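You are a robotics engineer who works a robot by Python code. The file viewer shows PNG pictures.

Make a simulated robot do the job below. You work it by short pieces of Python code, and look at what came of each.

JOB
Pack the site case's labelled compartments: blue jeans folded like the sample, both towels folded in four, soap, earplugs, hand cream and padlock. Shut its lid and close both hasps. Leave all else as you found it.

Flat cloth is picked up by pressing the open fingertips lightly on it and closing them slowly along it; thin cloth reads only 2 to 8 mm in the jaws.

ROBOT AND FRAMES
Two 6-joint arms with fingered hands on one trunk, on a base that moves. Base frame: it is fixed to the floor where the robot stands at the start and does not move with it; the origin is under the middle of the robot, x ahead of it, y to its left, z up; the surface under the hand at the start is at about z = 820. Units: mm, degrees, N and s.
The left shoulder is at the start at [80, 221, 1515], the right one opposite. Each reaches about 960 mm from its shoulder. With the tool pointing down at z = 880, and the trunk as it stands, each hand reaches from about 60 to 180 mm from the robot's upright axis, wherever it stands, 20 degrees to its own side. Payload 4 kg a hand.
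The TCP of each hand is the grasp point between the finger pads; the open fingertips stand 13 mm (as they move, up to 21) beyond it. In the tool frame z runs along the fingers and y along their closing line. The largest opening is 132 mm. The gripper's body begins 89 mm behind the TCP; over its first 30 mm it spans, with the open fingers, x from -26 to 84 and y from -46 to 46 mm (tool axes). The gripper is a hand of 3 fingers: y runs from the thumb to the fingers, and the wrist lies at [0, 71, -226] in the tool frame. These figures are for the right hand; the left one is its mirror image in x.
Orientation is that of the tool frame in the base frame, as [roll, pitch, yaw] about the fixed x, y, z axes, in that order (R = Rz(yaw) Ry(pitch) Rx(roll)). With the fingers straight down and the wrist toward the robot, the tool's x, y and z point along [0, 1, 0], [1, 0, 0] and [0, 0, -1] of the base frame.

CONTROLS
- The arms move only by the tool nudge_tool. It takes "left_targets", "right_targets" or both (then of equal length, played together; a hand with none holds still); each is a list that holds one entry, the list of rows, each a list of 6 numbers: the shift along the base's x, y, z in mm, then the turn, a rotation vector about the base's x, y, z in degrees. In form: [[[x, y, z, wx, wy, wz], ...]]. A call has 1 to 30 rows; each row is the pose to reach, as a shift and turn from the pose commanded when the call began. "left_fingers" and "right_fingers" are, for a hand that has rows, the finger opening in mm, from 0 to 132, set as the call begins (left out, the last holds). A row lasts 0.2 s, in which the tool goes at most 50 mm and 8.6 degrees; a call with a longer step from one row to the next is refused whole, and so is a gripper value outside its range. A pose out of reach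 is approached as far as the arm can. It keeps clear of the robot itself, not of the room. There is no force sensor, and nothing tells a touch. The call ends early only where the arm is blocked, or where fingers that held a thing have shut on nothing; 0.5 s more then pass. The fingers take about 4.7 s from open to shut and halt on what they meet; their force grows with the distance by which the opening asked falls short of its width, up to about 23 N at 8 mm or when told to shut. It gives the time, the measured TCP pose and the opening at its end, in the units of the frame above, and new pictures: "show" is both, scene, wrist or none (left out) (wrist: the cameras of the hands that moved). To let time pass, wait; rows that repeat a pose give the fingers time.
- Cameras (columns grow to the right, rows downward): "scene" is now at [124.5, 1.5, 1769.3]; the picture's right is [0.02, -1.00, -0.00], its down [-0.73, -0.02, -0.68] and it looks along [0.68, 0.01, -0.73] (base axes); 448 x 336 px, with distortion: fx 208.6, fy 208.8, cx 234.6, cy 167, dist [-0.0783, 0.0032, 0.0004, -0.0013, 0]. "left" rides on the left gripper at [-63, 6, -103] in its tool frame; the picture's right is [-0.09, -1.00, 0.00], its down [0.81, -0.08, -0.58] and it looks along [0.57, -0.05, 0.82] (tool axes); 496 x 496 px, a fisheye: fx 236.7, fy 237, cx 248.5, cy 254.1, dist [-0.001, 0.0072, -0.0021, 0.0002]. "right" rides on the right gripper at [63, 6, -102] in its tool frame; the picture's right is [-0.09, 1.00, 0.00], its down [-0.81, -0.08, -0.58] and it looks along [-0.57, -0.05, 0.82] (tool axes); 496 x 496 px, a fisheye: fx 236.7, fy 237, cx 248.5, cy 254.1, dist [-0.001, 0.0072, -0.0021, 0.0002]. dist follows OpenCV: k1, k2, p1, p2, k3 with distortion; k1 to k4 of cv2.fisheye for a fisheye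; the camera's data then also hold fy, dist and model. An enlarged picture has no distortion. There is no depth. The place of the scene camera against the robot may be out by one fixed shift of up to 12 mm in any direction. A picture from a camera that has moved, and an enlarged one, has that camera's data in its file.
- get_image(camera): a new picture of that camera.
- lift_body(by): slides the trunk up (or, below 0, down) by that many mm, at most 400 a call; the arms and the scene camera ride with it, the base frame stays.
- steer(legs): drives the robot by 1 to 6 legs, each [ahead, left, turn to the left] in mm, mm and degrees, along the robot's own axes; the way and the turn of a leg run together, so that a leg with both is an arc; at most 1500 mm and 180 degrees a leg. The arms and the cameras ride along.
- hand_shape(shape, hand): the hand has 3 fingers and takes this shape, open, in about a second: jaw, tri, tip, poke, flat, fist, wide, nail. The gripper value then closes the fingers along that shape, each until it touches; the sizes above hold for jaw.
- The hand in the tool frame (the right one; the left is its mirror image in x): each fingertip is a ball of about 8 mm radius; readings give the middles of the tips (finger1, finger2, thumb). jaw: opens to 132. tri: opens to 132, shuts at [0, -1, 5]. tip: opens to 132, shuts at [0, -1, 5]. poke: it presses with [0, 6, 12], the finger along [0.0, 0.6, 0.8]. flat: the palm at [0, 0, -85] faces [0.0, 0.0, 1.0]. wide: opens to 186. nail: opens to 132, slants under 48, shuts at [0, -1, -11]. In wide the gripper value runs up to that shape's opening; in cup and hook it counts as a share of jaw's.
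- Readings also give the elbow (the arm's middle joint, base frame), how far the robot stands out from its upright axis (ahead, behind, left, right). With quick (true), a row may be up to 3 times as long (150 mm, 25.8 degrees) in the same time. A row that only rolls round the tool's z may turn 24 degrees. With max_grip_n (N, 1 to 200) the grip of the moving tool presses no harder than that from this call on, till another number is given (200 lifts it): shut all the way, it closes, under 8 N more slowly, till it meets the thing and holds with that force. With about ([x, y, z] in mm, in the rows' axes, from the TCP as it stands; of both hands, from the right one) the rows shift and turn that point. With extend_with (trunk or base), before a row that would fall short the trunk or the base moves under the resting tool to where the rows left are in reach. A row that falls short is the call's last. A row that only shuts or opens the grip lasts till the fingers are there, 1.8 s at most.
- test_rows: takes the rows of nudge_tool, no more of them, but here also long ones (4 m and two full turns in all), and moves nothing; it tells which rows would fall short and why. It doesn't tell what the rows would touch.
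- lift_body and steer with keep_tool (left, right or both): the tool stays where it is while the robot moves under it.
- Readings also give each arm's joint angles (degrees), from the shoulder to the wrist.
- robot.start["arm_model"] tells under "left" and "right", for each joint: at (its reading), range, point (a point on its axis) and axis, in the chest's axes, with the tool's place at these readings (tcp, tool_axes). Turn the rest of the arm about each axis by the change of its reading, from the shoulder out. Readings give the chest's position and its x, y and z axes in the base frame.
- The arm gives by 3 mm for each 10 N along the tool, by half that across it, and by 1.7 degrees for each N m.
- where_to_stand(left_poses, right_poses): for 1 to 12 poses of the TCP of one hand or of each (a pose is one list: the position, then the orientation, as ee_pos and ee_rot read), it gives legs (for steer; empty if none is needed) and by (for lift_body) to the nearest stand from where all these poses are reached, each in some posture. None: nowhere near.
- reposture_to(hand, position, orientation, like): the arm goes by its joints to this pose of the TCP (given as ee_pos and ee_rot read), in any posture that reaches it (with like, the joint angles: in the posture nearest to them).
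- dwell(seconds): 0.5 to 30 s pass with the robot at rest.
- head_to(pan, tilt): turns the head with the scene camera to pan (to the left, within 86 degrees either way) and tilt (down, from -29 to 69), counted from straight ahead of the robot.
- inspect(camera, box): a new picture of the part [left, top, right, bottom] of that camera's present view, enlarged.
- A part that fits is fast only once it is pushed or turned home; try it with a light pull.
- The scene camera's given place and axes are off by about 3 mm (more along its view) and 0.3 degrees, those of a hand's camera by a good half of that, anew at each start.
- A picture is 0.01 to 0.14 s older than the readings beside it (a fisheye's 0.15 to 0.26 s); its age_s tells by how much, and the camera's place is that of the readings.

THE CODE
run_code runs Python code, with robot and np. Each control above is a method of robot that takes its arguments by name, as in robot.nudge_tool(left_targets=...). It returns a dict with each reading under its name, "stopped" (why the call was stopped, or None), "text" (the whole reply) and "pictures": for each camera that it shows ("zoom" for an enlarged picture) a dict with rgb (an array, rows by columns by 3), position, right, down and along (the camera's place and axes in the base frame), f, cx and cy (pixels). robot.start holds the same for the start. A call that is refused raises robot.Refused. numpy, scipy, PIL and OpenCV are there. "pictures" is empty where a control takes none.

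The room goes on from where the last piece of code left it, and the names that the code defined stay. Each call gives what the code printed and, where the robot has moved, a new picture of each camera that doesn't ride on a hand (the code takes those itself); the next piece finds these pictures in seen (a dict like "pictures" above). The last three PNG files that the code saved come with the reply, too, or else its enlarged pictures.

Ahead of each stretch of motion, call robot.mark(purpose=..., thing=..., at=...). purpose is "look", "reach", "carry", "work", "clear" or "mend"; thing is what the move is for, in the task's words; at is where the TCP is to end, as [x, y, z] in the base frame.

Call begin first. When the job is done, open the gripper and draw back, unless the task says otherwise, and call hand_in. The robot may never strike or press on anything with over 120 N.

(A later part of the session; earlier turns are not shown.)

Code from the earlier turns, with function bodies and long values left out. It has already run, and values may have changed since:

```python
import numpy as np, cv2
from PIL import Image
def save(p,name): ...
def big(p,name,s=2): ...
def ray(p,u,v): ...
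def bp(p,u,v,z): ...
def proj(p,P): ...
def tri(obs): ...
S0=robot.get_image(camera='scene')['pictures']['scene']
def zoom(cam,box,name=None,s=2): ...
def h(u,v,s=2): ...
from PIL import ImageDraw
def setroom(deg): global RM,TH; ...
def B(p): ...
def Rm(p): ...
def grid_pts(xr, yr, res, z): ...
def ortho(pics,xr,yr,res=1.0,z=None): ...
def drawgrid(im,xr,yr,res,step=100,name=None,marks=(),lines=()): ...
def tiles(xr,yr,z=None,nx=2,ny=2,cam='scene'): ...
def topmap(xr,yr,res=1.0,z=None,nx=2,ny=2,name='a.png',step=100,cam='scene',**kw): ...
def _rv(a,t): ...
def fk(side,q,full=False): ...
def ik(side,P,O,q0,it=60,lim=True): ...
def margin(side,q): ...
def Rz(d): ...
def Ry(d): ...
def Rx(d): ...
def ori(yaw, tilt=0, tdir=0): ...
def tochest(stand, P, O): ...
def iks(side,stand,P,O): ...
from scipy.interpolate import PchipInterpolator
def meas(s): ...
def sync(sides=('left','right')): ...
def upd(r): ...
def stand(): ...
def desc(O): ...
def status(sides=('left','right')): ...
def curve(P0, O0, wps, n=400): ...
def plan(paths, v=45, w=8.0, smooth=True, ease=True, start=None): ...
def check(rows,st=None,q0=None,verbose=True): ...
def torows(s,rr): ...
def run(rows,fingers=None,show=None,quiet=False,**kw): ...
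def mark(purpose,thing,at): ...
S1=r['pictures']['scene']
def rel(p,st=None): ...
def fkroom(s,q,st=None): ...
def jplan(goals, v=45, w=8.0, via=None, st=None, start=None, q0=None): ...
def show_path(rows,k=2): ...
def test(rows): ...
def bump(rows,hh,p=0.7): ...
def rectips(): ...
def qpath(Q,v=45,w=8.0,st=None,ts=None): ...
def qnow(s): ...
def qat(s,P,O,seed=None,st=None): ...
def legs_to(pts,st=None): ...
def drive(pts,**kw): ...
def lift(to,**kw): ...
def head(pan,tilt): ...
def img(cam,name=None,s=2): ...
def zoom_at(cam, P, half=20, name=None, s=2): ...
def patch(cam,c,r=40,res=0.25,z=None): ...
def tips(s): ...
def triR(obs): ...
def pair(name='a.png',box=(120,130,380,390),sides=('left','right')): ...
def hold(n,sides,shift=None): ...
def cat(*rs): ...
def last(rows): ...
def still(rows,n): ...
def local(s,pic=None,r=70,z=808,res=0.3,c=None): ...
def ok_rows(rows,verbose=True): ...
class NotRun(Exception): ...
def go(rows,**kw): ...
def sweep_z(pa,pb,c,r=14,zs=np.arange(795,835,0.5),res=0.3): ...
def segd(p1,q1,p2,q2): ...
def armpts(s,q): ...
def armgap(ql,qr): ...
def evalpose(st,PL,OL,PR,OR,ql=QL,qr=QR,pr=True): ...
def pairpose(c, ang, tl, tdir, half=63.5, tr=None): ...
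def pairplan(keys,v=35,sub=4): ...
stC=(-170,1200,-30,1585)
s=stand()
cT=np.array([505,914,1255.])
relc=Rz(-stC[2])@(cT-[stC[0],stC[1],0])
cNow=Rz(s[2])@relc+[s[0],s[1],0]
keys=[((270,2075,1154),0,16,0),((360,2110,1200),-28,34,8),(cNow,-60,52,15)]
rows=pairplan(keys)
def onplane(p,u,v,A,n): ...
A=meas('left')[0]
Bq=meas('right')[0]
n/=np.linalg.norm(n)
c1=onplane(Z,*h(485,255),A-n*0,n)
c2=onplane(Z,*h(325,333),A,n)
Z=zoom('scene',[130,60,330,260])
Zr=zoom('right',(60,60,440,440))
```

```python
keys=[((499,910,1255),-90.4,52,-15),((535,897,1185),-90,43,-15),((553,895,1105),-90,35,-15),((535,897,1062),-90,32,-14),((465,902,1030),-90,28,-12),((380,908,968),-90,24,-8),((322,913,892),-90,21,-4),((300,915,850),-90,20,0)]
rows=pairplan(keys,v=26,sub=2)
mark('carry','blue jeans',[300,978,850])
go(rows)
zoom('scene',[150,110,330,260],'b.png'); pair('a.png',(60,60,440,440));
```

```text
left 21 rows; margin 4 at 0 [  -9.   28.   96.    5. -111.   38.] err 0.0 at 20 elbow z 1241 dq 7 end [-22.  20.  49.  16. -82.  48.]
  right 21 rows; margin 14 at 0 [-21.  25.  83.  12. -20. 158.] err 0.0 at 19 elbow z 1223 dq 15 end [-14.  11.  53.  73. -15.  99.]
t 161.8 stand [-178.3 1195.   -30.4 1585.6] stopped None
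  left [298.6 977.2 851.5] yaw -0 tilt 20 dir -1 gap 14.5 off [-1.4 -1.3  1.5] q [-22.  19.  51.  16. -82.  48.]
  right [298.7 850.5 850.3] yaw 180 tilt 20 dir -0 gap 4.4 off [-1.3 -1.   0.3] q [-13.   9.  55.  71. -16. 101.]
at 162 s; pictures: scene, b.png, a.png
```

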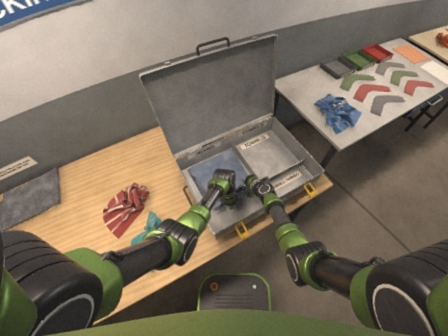

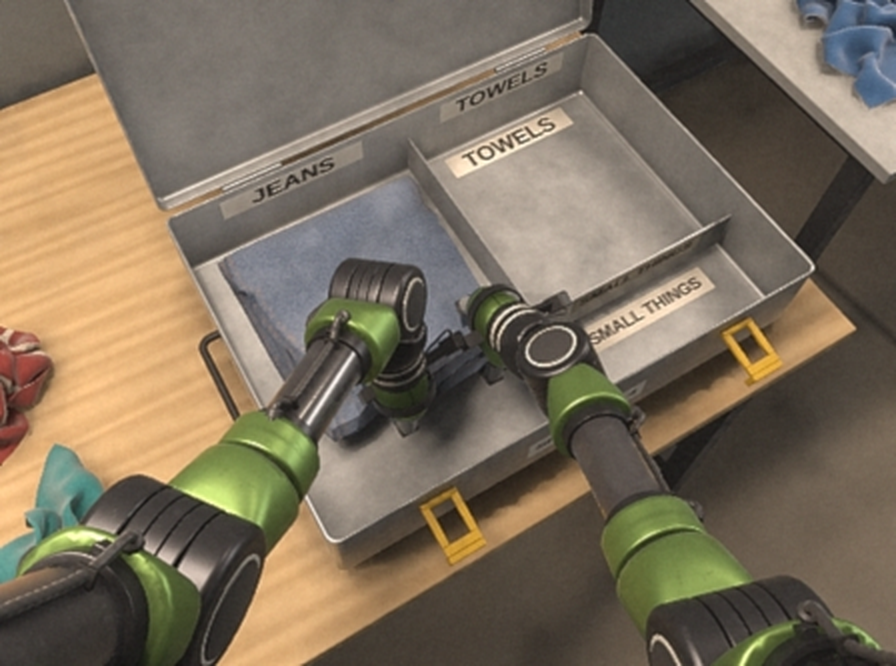

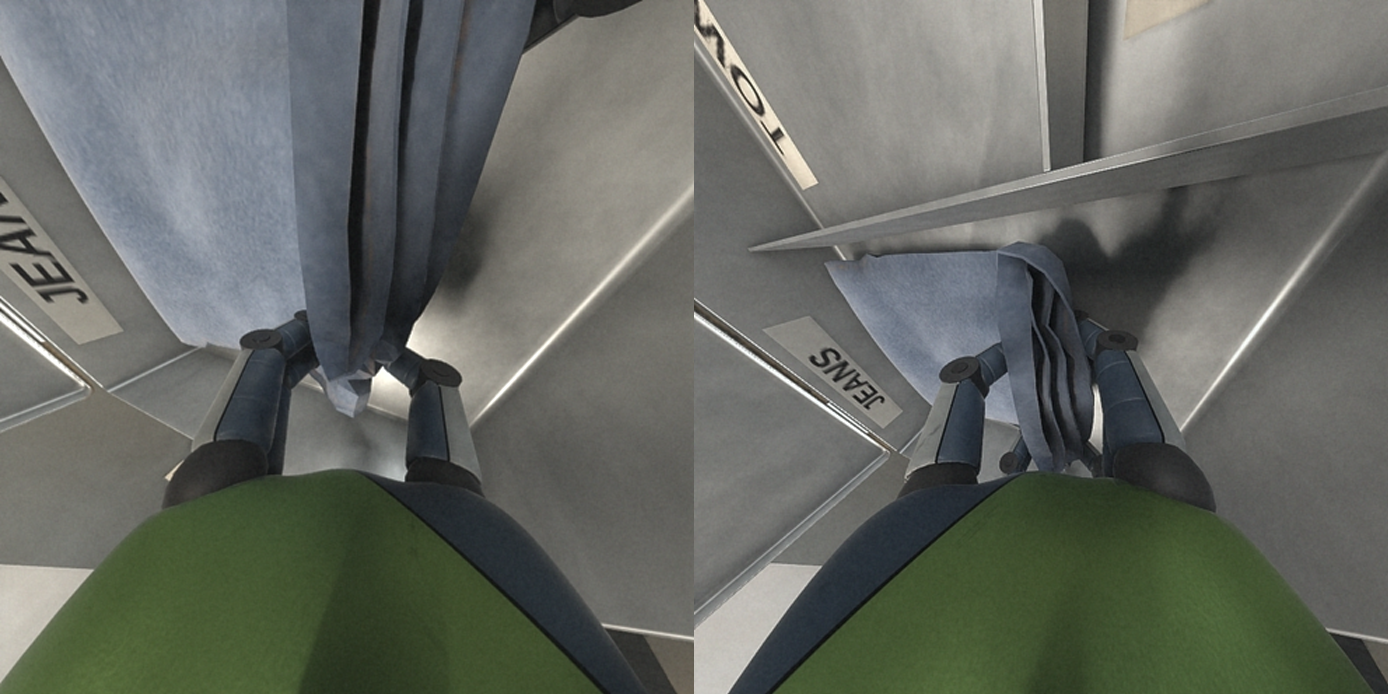

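```python
go(pairplan([((300,915,850),-90,20,0),((294,916,832),-90,17,0)],v=10,sub=1))
mark('clear','blue jeans',[290,1000,980])
rows=pairplan([((294,916,832),-90,17,0),((280,916,836),-90,14,0)],v=2.5,sub=1)
r2=plan({'left':[([268,980,848],ori(0,12,0)),([285,990,900],ori(5,16,0)),([300,1030,985],ori(25,25,0))],
         'right':[([268,852,848],ori(180,12,0)),([285,850,900],ori(181,14,0)),([300,830,985],ori(185,18,0))]},v=[9,25,40],start=last(rows))
go(cat(rows,r2),fingers={'left':52,'right':46})
zoom('scene',[150,110,330,260],'b.png'); pair('a.png',(60,60,440,440));
```

```text
left 2 rows; margin 35 at 0 [-21.  21.  45.  17. -80.  47.] err 0.0 at 0 elbow z 1251 dq 6 end [-21.  23.  40.  18. -79.  45.]
  right 2 rows; margin 45 at 1 [-14.  13.  47.  72. -14.  99.] err 0.0 at 0 elbow z 1227 dq 5 end [-14.  13.  47.  72. -14.  99.]
t 162.8 stand [-178.3 1195.   -30.4 1585.7] stopped None
  left [293.3 977.6 835.4] yaw 0 tilt 17 dir -0 gap 14.7 off [-0.7 -1.9  3.4] q [-22.  22.  43.  18. -80.  46.]
  right [292.3 852.3 832.8] yaw 180 tilt 17 dir -0 gap 4.4 off [-1.7 -0.2  0.8] q [-13.  11.  50.  70. -15. 102.]
  left 13 rows; margin 22 at 10 [-19.  10.  76.  21. -93.  59.] err 0.0 at 10 elbow z 1212 dq 10 end [-17.   1.  96.  20. -93.  71.]
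  right 13 rows; margin 32 at 10 [-13.   5.  75.  32. -30. 140.] err 0.0 at 9 elbow z 1216 dq 7 end [-10.   5.  85.  33. -39. 138.]
t 166.2 stand [-178.3 1195.   -30.4 1585.5] stopped None
  left [ 299.9 1029.3  985.2] yaw 27 tilt 25 dir 0 gap 51.5 off [-0.1 -0.7  0.2] q [-18.   1.  97.  20. -93.  71.]
  right [299.5 829.5 984.7] yaw -175 tilt 18 dir 0 gap 45.5 off [-0.5 -0.5 -0.3] q [-10.   4.  86.  33. -40. 138.]
at 166 s; pictures: scene, b.png, a.png
```

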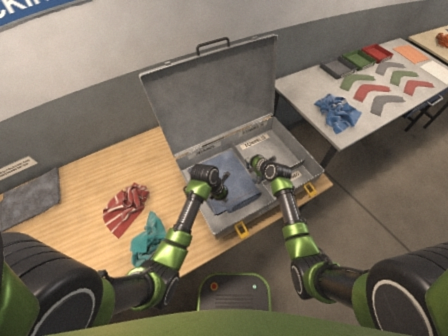

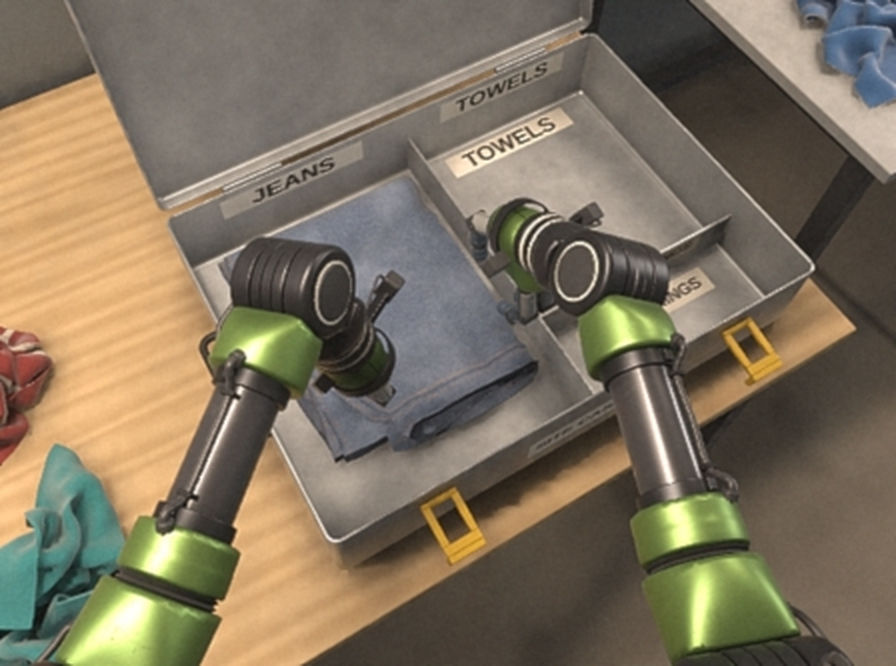

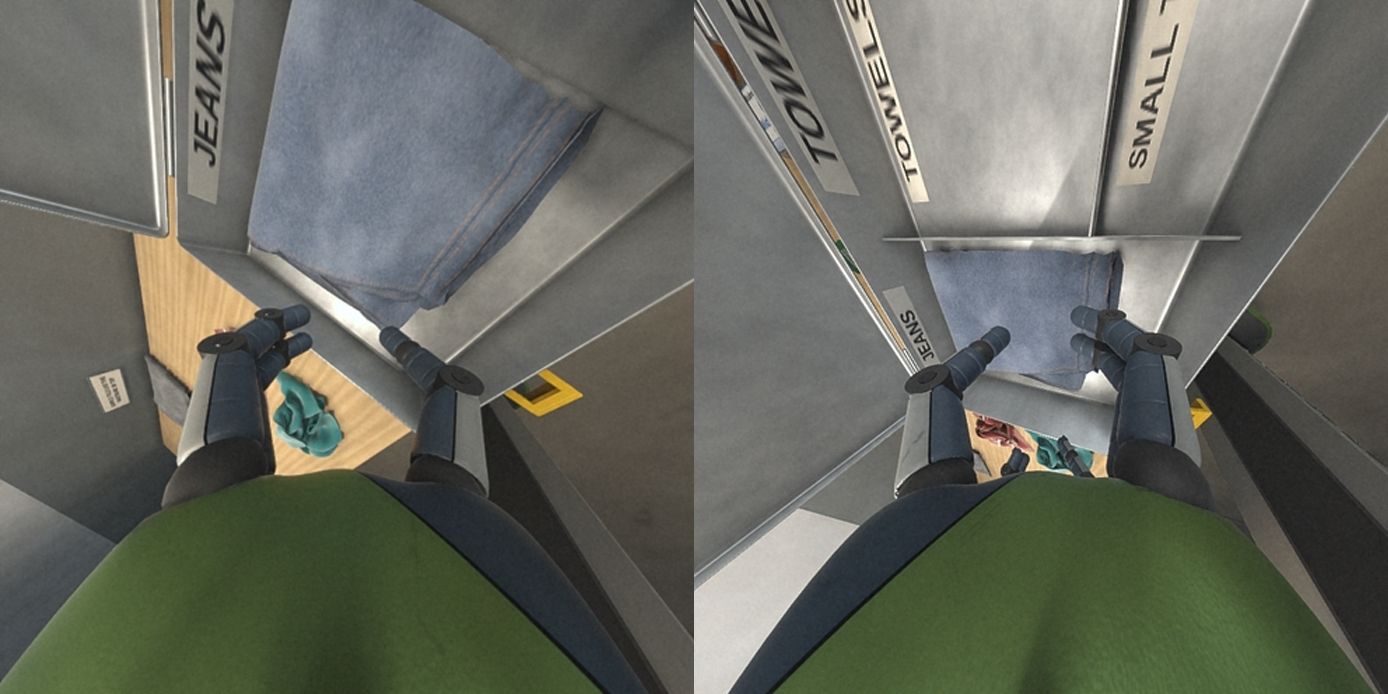

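```python
TR1=zoom_at('scene',[530,1420,820],34,'a.png'); TT1=zoom_at('scene',[300,1410,820],38,'b.png'); TL1=zoom_at('left',[300,1410,820],42,'c.png')
```

```text
at 166 s; pictures: a.png, b.png, c.png
```

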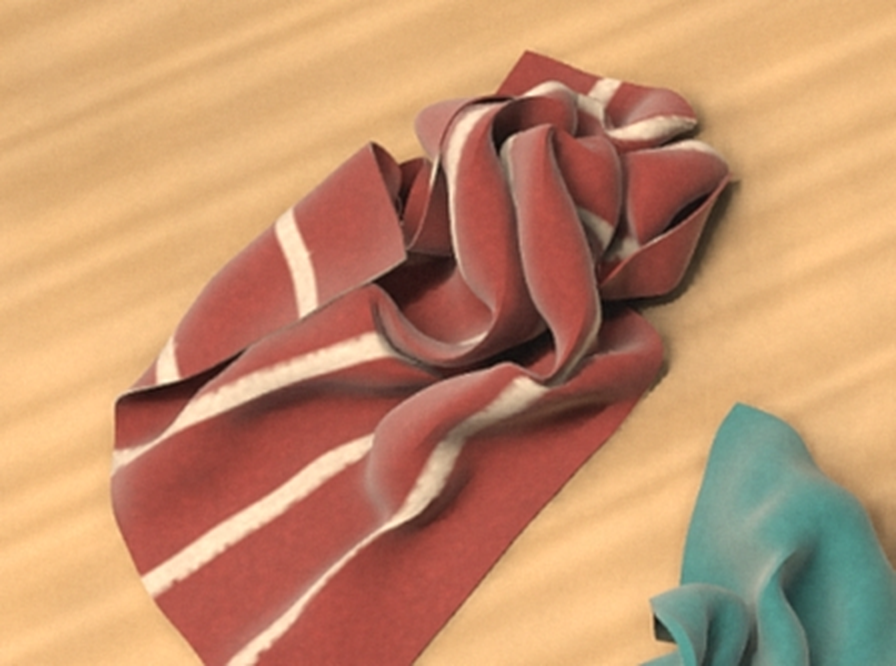

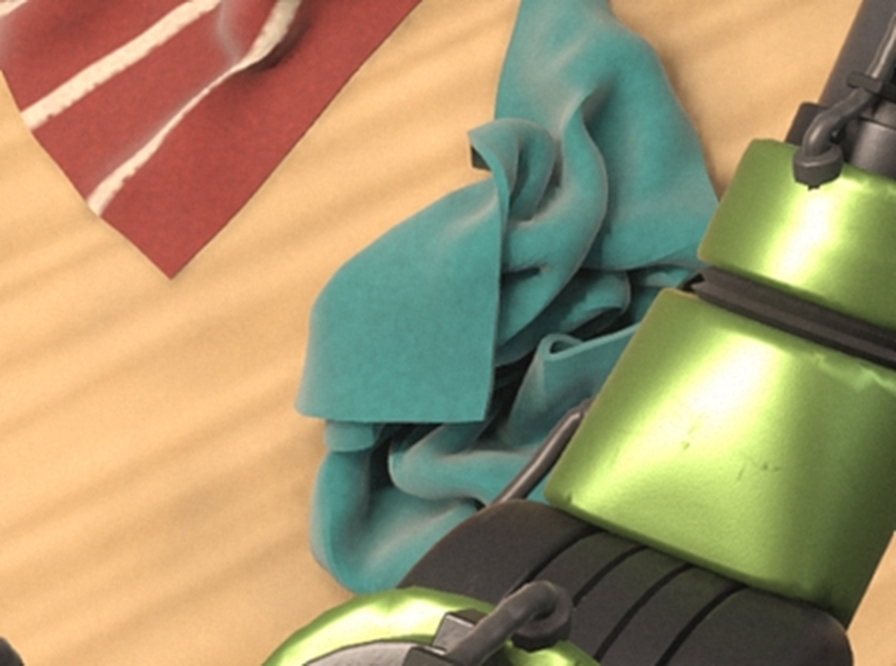

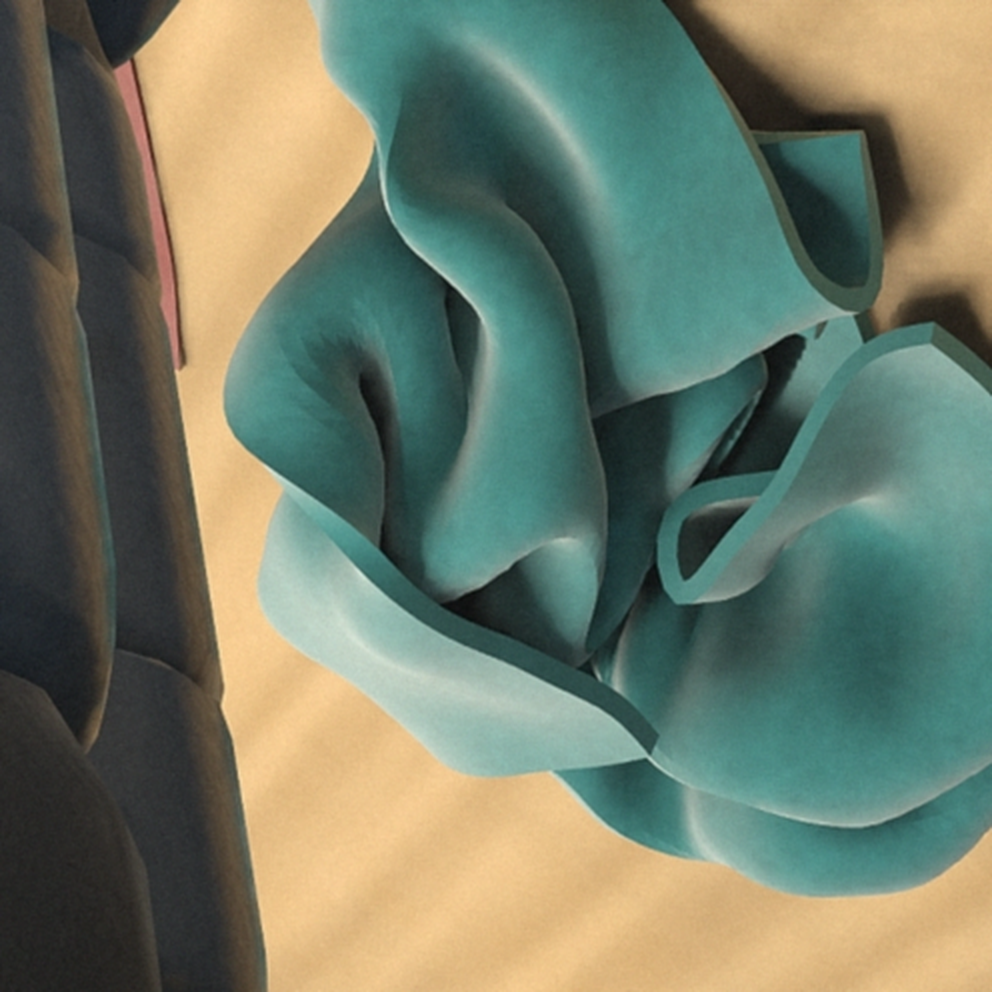

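```python
s=stand(); hd=s[2]
mark('reach','red striped towel',[300,1880,1000])
rows=plan({'left':[(rel([470,170,1060]),ori(hd+100,15,hd)),(rel([450,380,1130]),ori(hd+155,5,hd))],'right':[(rel([560,-200,1070]),ori(hd-155,12,hd)),(rel([450,-380,1130]),ori(hd-155,5,hd))]},v=48)
go(rows,fingers={'left':40,'right':40})
drive([(-130,1500,0)]); lift(1430)
PT,im=topmap([100,750],[1150,1700],0.6,z=810,nx=3,ny=2,step=50,name='a.png')
```

```text
left 14 rows; margin 22 at 0 [-15.  -0.  99.  23. -93.  75.] err 0.0 at 13 elbow z 1209 dq 5 end [ 33.  -1. 121.  35. -91. 131.]
  right 14 rows; margin 23 at 5 [  0.  -0. 106.  20. -59. 149.] err 0.0 at 1 elbow z 1210 dq 5 end [ 33.  -1. 121.  36. -91. 131.]
t 169.6 stand [-178.3 1195.   -30.4 1585.5] stopped None
  left [ 401.5 1294.4 1130.4] yaw 124 tilt 5 dir -31 gap 39.6 off [-0.6 -0.7  0.4] q [ 32.  -2. 122.  36. -91. 132.]
  right [  17.1  639.  1130.5] yaw 175 tilt 5 dir -30 gap 40.3 off [-0.4 -0.5  0.5] q [ 35.  -2. 122.  36. -92. 130.]
t 172.7 stand [-127.7 1506.5   -0.1 1585.5] stopped None
  left [ 323.6 1880.9 1130.7] yaw 155 tilt 5 dir -0 gap 39.6 off [0. 0. 0.] q [ 33.  -2. 122.  36. -91. 132.]
  right [ 320.2 1121.1 1130. ] yaw -155 tilt 5 dir -0 gap 40.3 off [0. 0. 0.] q [ 34.  -1. 122.  36. -92. 130.]
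t 175.1 stand [-127.7 1506.5   -0.1 1430.4] stopped None
  left [ 324.  1881.4  976.4] yaw 155 tilt 5 dir -0 gap 39.6 off [0. 0. 0.] q [ 33.  -2. 122.  36. -91. 132.]
  right [ 320.5 1121.9  976. ] yaw -155 tilt 5 dir -0 gap 40.3 off [0. 0. 0.] q [ 34.  -1. 122.  36. -92. 131.]
at 175 s; pictures: scene, a.png
```

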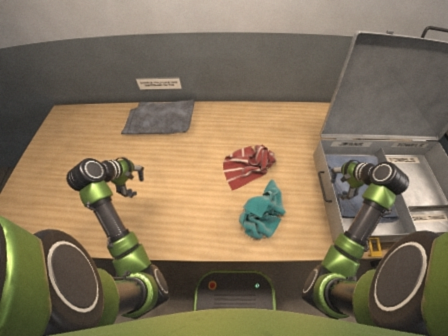

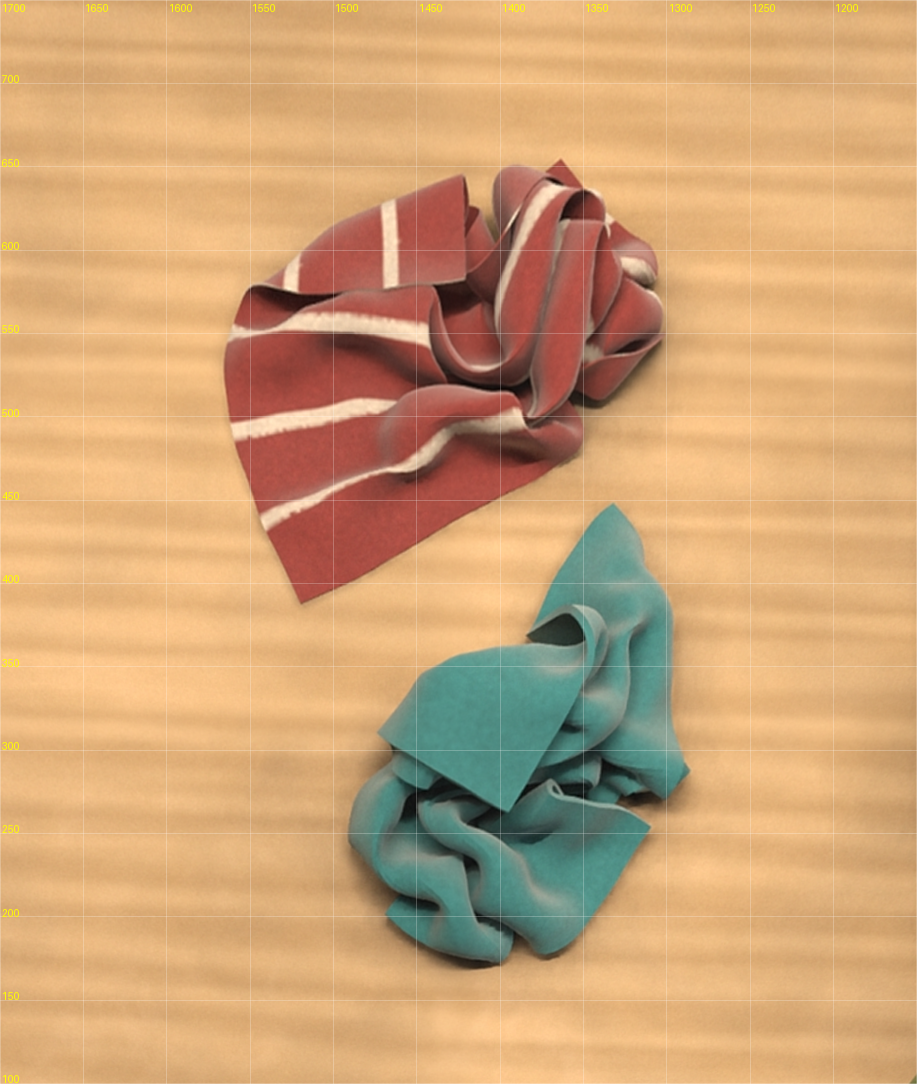

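```python
TR2=zoom_at('scene',[570,1420,820],26,'a.png'); TT2=zoom_at('scene',[310,1390,820],36,'b.png'); TRh=zoom_at('right',[310,1390,820],45,'c.png')
```

```text
at 175 s; pictures: a.png, b.png, c.png
```

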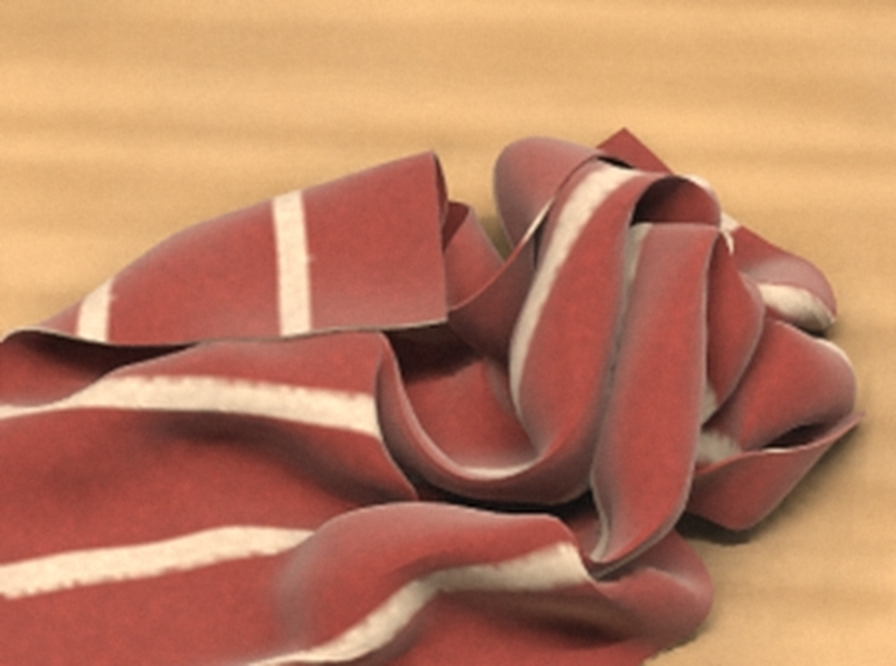

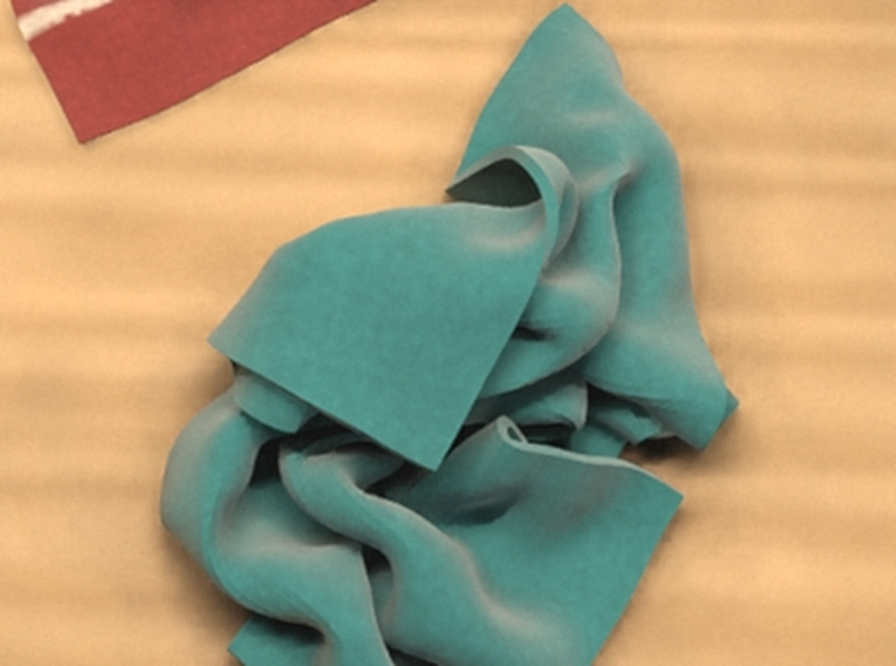

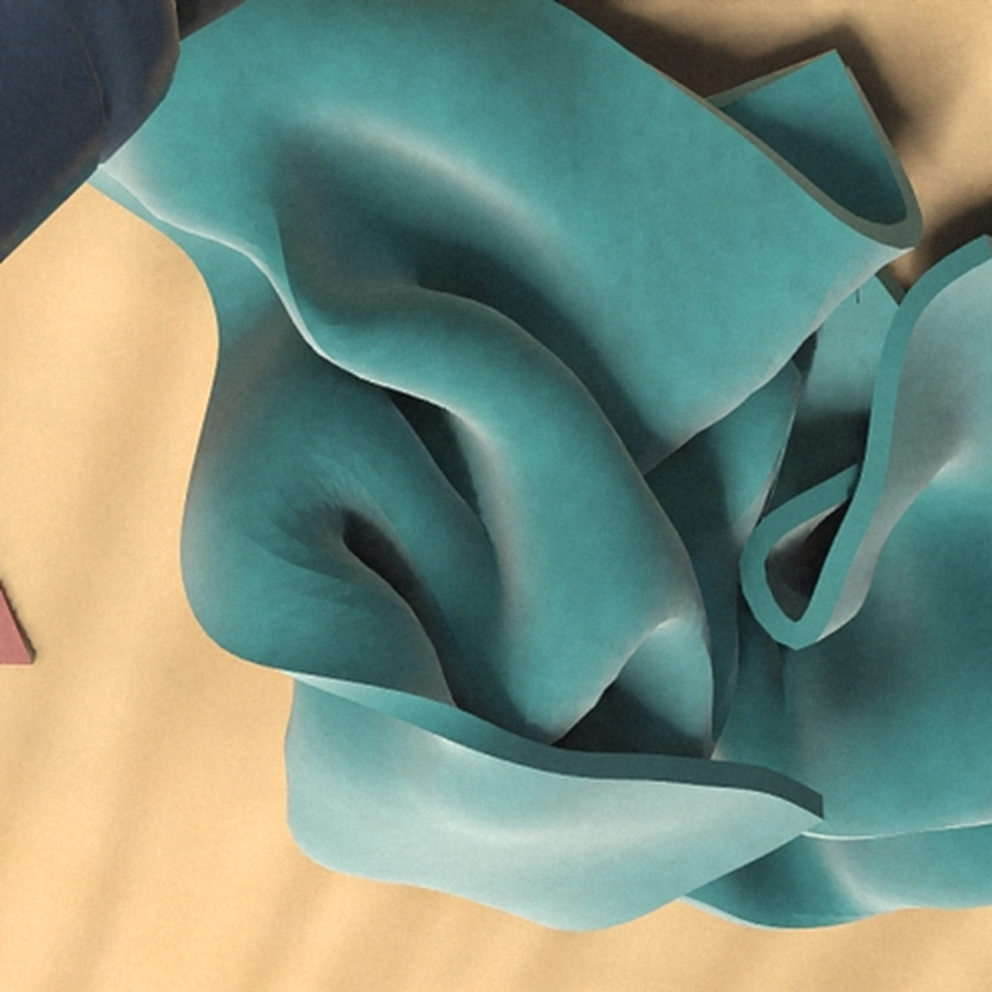

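```python
ims=[];ZT_={}
for s in ('left','right'):
    p=zoom_at('scene',meas(s)[0],20); ZT_[s]=p
    I=Image.fromarray(p['rgb']).resize((672,500),Image.LANCZOS); d=ImageDraw.Draw(I)
    for t in tips(s):
        u,v=(proj(p,B(t))[0]+.5)*1.5-.5; r_=8/np.linalg.norm(B(t)-p['position'])*p['f']*1.5*1.1; d.ellipse([u-r_,v-r_,u+r_,v+r_],outline=(255,0,255))
    ims.append(np.array(I)); print(p['f'],(proj(p,B(tips(s)[2]+[10,0,0]))-proj(p,B(tips(s)[2])))*1.5,(proj(p,B(tips(s)[2]+[0,10,0]))-proj(p,B(tips(s)[2])))*1.5,(proj(p,B(tips(s)[2]+[0,0,10]))-proj(p,B(tips(s)[2])))*1.5)
Image.fromarray(np.hstack(ims)).save('a.png')
print('R2',triR([(TR1,*h(406,259)),(TR2,*h(447,321))]))
print('R2 top',triR([(TR1,*h(372,143)),(TR2,*h(434,151))]))
print('R ridge',triR([(TR1,*h(376,286)),(TR2,*h(384,335))]))
print('R3',triR([(TR1,*h(528,51)),(TR2,*h(625,128))]))
print('R1',triR([(TT1,*h(172,279)),(TT2,*h(83,145))]))
print('T2',triR([(TT1,*h(485,420)),(TT2,*h(435,470))]),triR([(TL1,*h(648,753)),(TT2,*h(435,470)),(TRh,*h(823,818))]))
print('T1',triR([(TR1,*h(738,403)),(TT2,*h(567,3))]))
```

```text
2201.4 [[ 10.2 -36.9]] [[-42.   -0.1]] [[-16.5 -20.1]]
2174.6 [[-10.4 -36.7]] [[-41.7  -0.1]] [[ 17.  -19.7]]
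R2 (array([ 556.9, 1424.7,  847.6]), [1.0, 1.0])
R2 top (array([ 621.2, 1425.4,  842.3]), [0.7, 0.7])
R ridge (array([ 558.9, 1441.9,  836.7]), [0.4, 0.4])
R3 (array([ 656.1, 1363.1,  809. ]), [0.8, 0.8])
R1 (array([ 387.8, 1518.6,  811.7]), [1.0, 1.0])
T2 (array([ 244.5, 1402.5,  867.4]), [0.4, 0.4]) (array([ 245.6, 1402.3,  864.2]), [0.5, 0.4, 0.6])
T1 (array([ 447.1, 1332.3,  813.2]), [0.5, 0.5])
at 175 s; pictures: a.png
```

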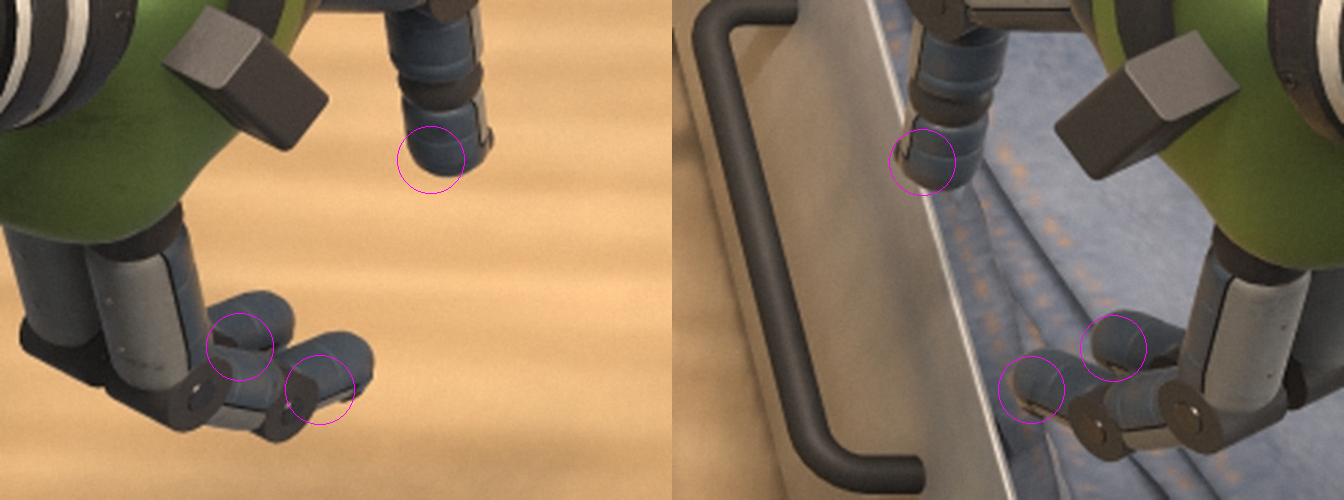

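```python
mark('reach','red striped towel',[575,1430,895])
drive([(-45,1506,0)])
OL=ori(135,2,135); OR_=ori(-90,30,90)
rows=plan({'left':[([395,1640,910],ori(142,2,135)),([402,1510,850],OL)],'right':[([500,1290,970],ori(-115,18,70)),([574,1425,900],OR_)]},v=[48,35])
go(rows,fingers={'left':36,'right':30})
ps=pair('a.png',(100,100,400,400))
Image.fromarray(np.hstack([local('left',z=802),local('right',z=846)])).save('b.png')
```

```text
t 177.2 stand [ -45.7 1506.2    0.1 1430.5] stopped None
  left [ 404.  1882.2  975.1] yaw 155 tilt 5 dir -1 gap 39.6 off [0. 0. 0.] q [ 33.  -2. 122.  36. -91. 132.]
  right [ 402.  1122.7  975.1] yaw -155 tilt 5 dir 0 gap 40.3 off [0. 0. 0.] q [ 34.  -1. 122.  36. -91. 130.]
  left 12 rows; margin 11 at 11 [-28.  -2. 102.  12. -64. 161.] err 0.0 at 0 elbow z 1054 dq 7 end [-28.  -2. 102.  12. -64. 161.]
  right 12 rows; margin 19 at 5 [ 17.   9. 104.  57. -96. 116.] err 0.0 at 11 elbow z 1056 dq 11 end [  4.  27.  61.  70. -93.  86.]
t 180.1 stand [ -45.6 1506.2    0.1 1430.5] stopped None
  left [ 402.  1509.5  850.4] yaw 135 tilt 2 dir 138 gap 36.7 off [-0.  -0.5  0.4] q [-28.  -2. 103.  11. -64. 162.]
  right [ 573.6 1424.8  899.6] yaw -90 tilt 30 dir 90 gap 29.7 off [-0.4 -0.2 -0.4] q [  4.  26.  62.  70. -93.  87.]
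at 180 s; pictures: scene, a.png, b.png
```

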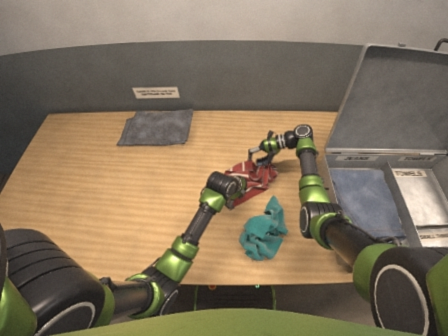

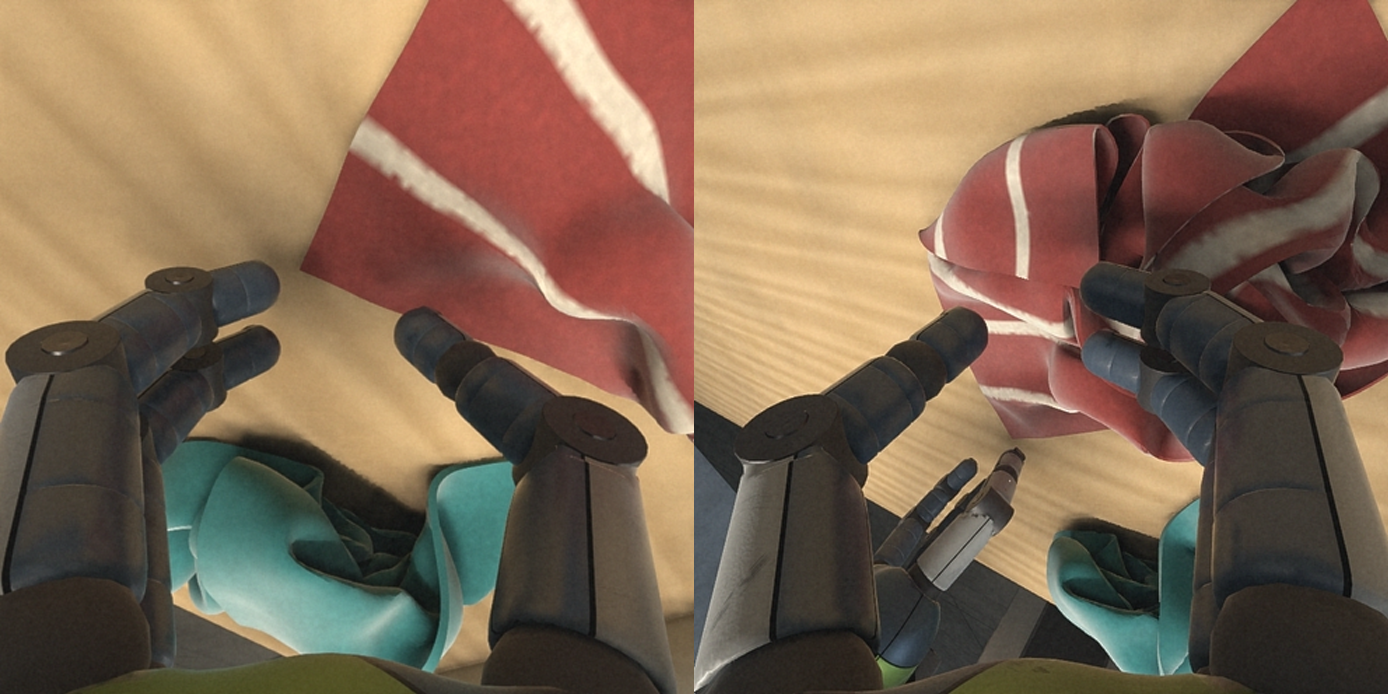

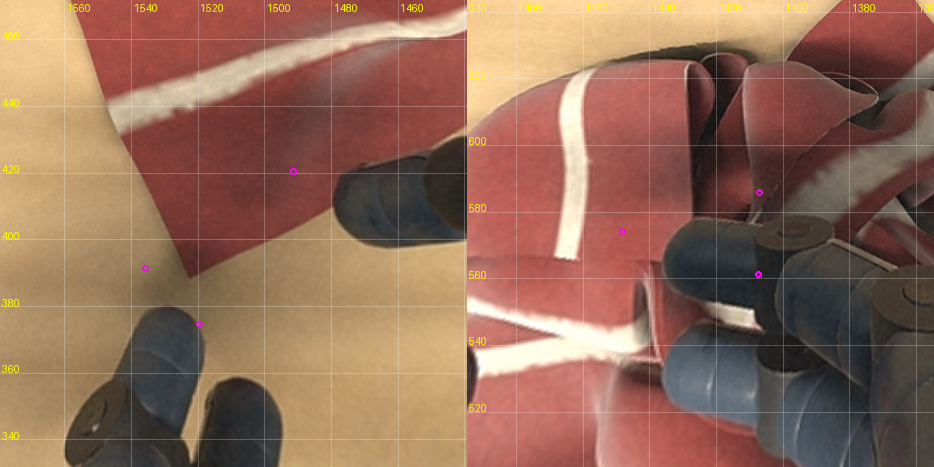

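```python
Zr=zoom_at('right',[590,1420,840],48,'a.png')
print(triR([(Zr,*h(500,500)),(TR2,*h(447,321))]))
Zs=zoom_at('scene',[585,1420,840],16,'b.png')
```

```text
(array([ 584.8, 1423.3,  808.2]), [2.9, 2.9])
at 180 s; pictures: a.png, b.png
```

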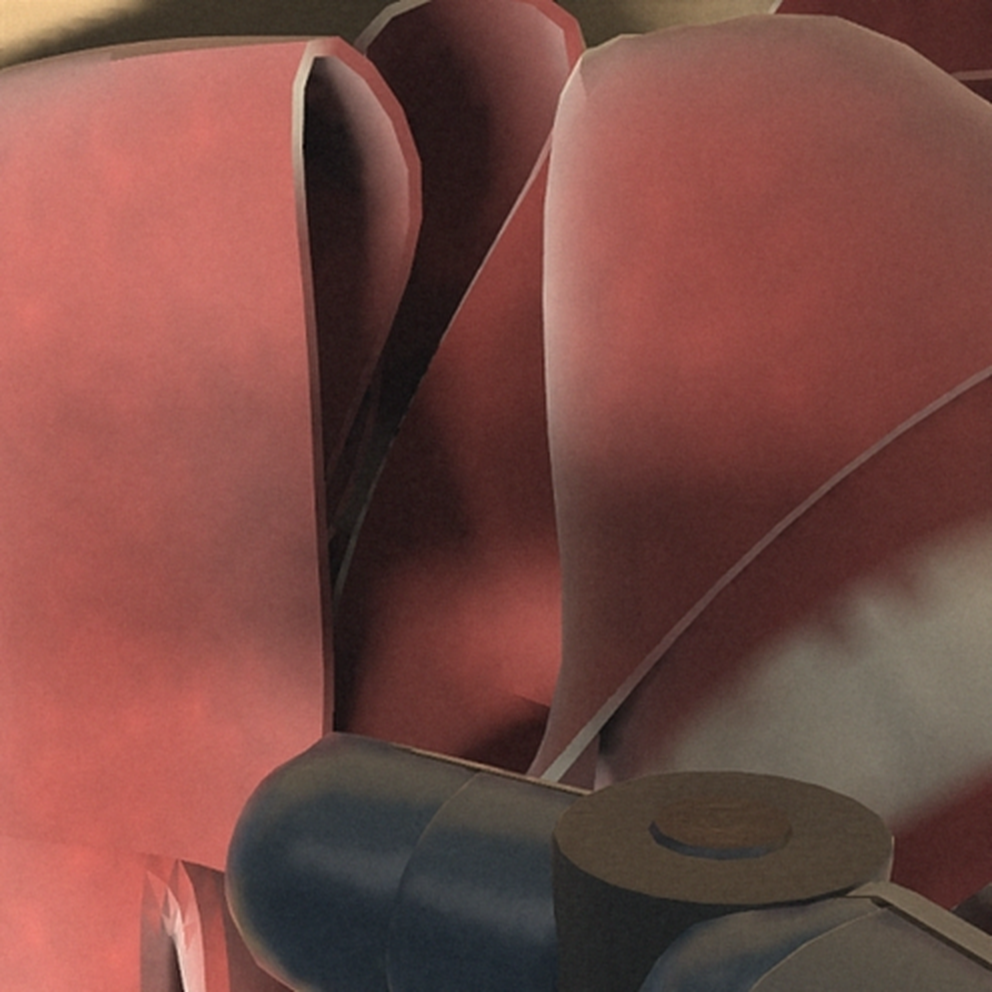

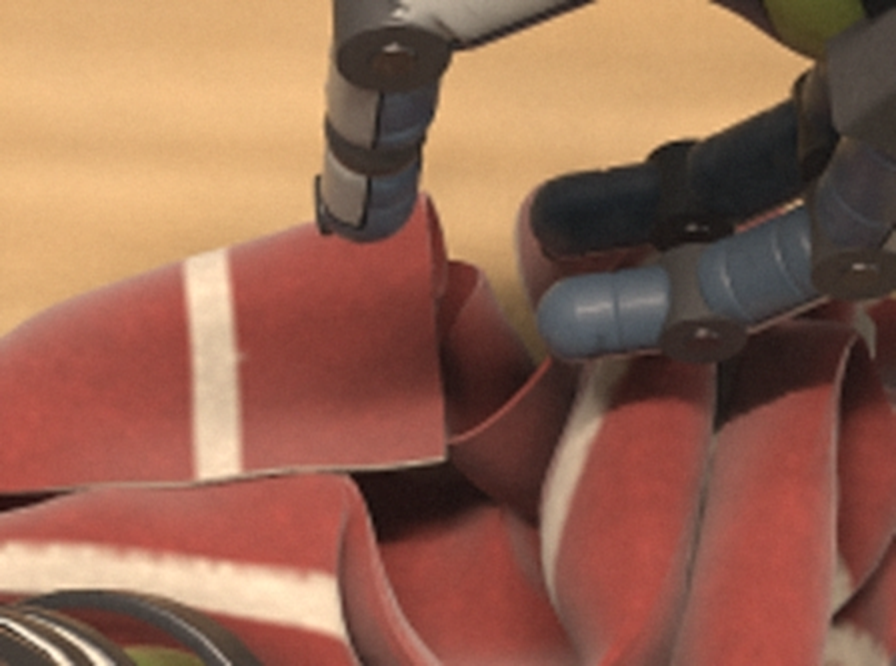

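```python
mark('reach','red striped towel',[580,1449,843])
go(plan({'left':[([421,1505,828],OL),([421,1505,812.5],OL)],'right':[([580,1436,866],OR_),([580,1437.5,843.5],OR_)]},v=[18,9]))
pair('b.png',(120,130,380,390))
go(still(hold(6,('left','right'),{'left':[3,-3,0],'right':[0,13,-0.5]}),1),fingers={'left':0,'right':0}); pair();
```

```text
left 5 rows; margin 12 at 0 [-28.  -0.  98.  12. -62. 160.] err 0.0 at 4 elbow z 1056 dq 4 end [-27.   1.  93.  13. -58. 159.]
  right 5 rows; margin 24 at 0 [  3.  28.  55.  70. -91.  83.] err 0.0 at 0 elbow z 1118 dq 7 end [  2.  31.  43.  70. -87.  75.]
t 181.7 stand [ -45.7 1506.2    0.1 1430.6] stopped None
  left [ 421.3 1504.3  814.5] yaw 135 tilt 2 dir 135 gap 37.6 off [ 0.3 -0.7  2. ] q [-28.   1.  94.  13. -58. 159.]
  right [ 579.9 1437.5  843.1] yaw -90 tilt 30 dir 90 gap 29.7 off [-0.1  0.  -0.4] q [  2.  31.  45.  70. -87.  75.]
  left 7 rows; margin 13 at 5 [-28.   1.  92.  13. -57. 159.] err 0.0 at 0 elbow z 1057 dq 1 end [-28.   1.  92.  13. -57. 159.]
  right 7 rows; margin 28 at 0 [  2.  31.  43.  70. -87.  75.] err 0.0 at 5 elbow z 1131 dq 2 end [  1.  31.  43.  70. -86.  75.]
t 183.8 stand [ -45.7 1506.2    0.1 1430.6] stopped None
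  left [ 424.9 1501.1  814.9] yaw 135 tilt 2 dir 131 gap 1.1 off [ 0.9 -0.9  2.4] q [-28.   1.  93.  13. -58. 159.]
  right [ 579.9 1450.2  843.1] yaw -90 tilt 30 dir 90 gap 0.0 off [-0.1 -0.3  0.1] q [  1.  30.  45.  70. -86.  76.]
at 184 s; pictures: scene, b.png, a.png
```

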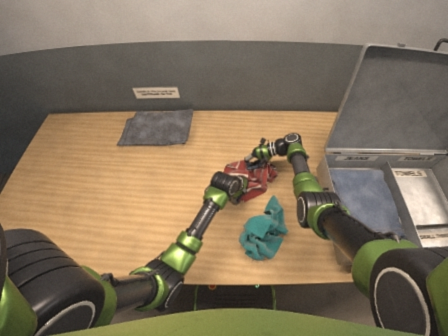

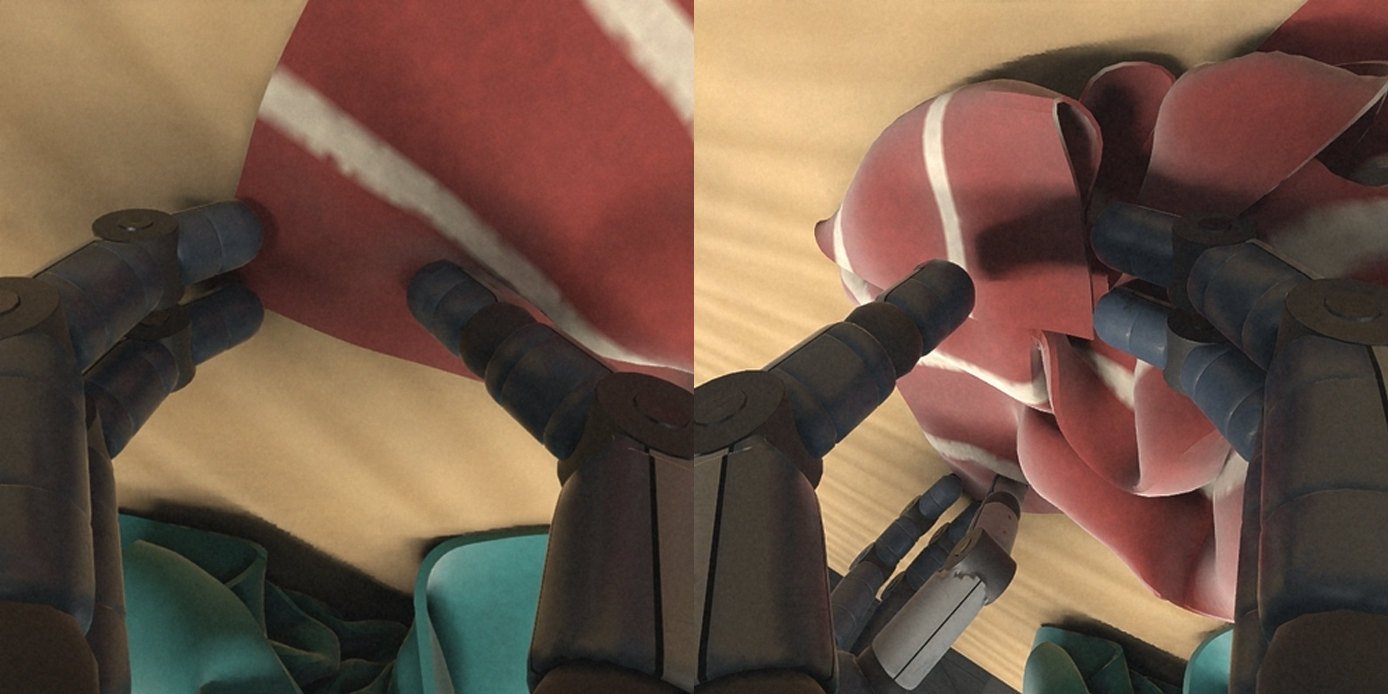

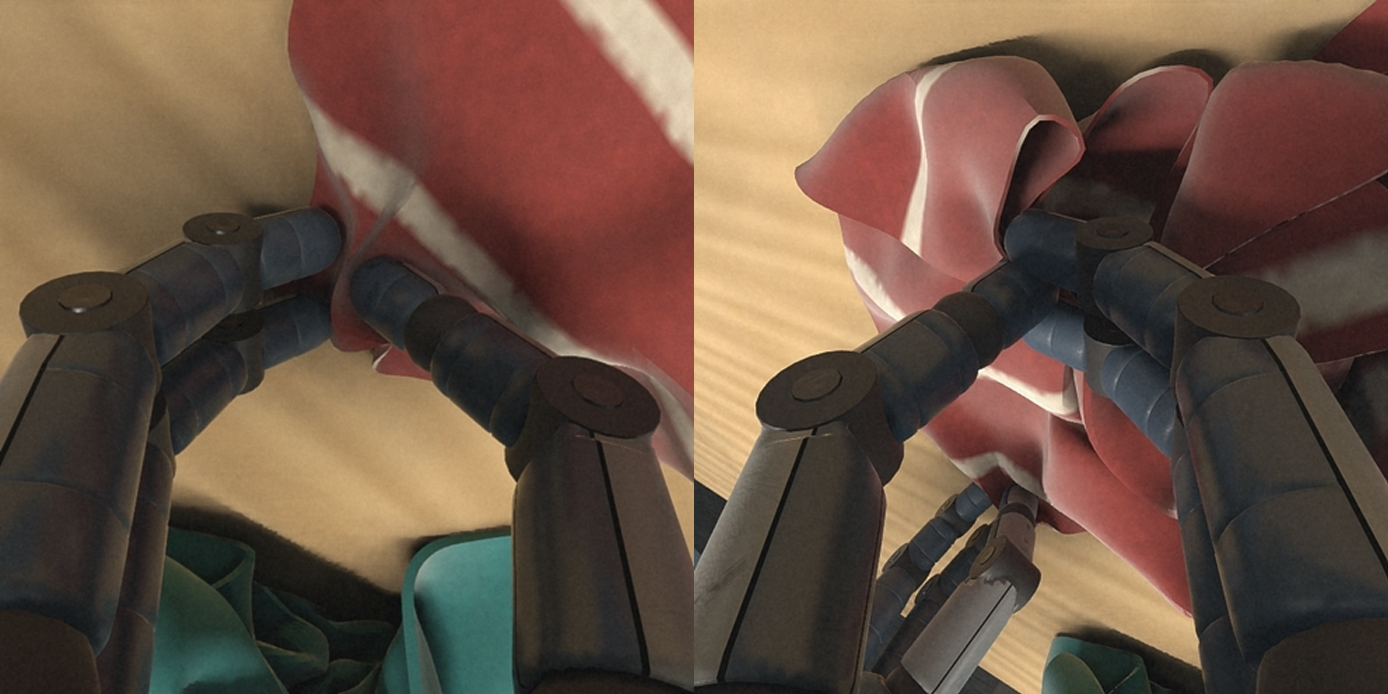

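```python
mark('work','red striped towel',[430,1540,900])
go(plan({'left':[([432,1530,885],ori(130,2,135))],'right':[([570,1440,915],ori(-95,25,80))]},v=16)); pair('a.png',(100,100,400,400)); zoom_at('scene',[520,1450,850],50,'b.png');
```

```text
left 5 rows; margin 14 at 0 [-27.   1.  94.  14. -60. 158.] err 0.0 at 0 elbow z 1057 dq 3 end [-23.   2. 104.  18. -72. 152.]
  right 5 rows; margin 28 at 4 [  1.  21.  74.  64. -87.  95.] err 0.0 at 1 elbow z 1096 dq 7 end [  1.  21.  74.  64. -87.  95.]
t 186.0 stand [ -45.7 1506.2    0.1 1430.5] stopped None
  left [ 432.4 1529.5  884.9] yaw 130 tilt 2 dir 137 gap 0.0 off [ 0.4 -0.5 -0.1] q [-23.   2. 104.  17. -72. 152.]
  right [ 569.9 1439.7  914.4] yaw -94 tilt 25 dir 81 gap 0.0 off [-0.1 -0.3 -0.6] q [  1.  21.  75.  64. -87.  95.]
at 187 s; pictures: scene, a.png, b.png
```

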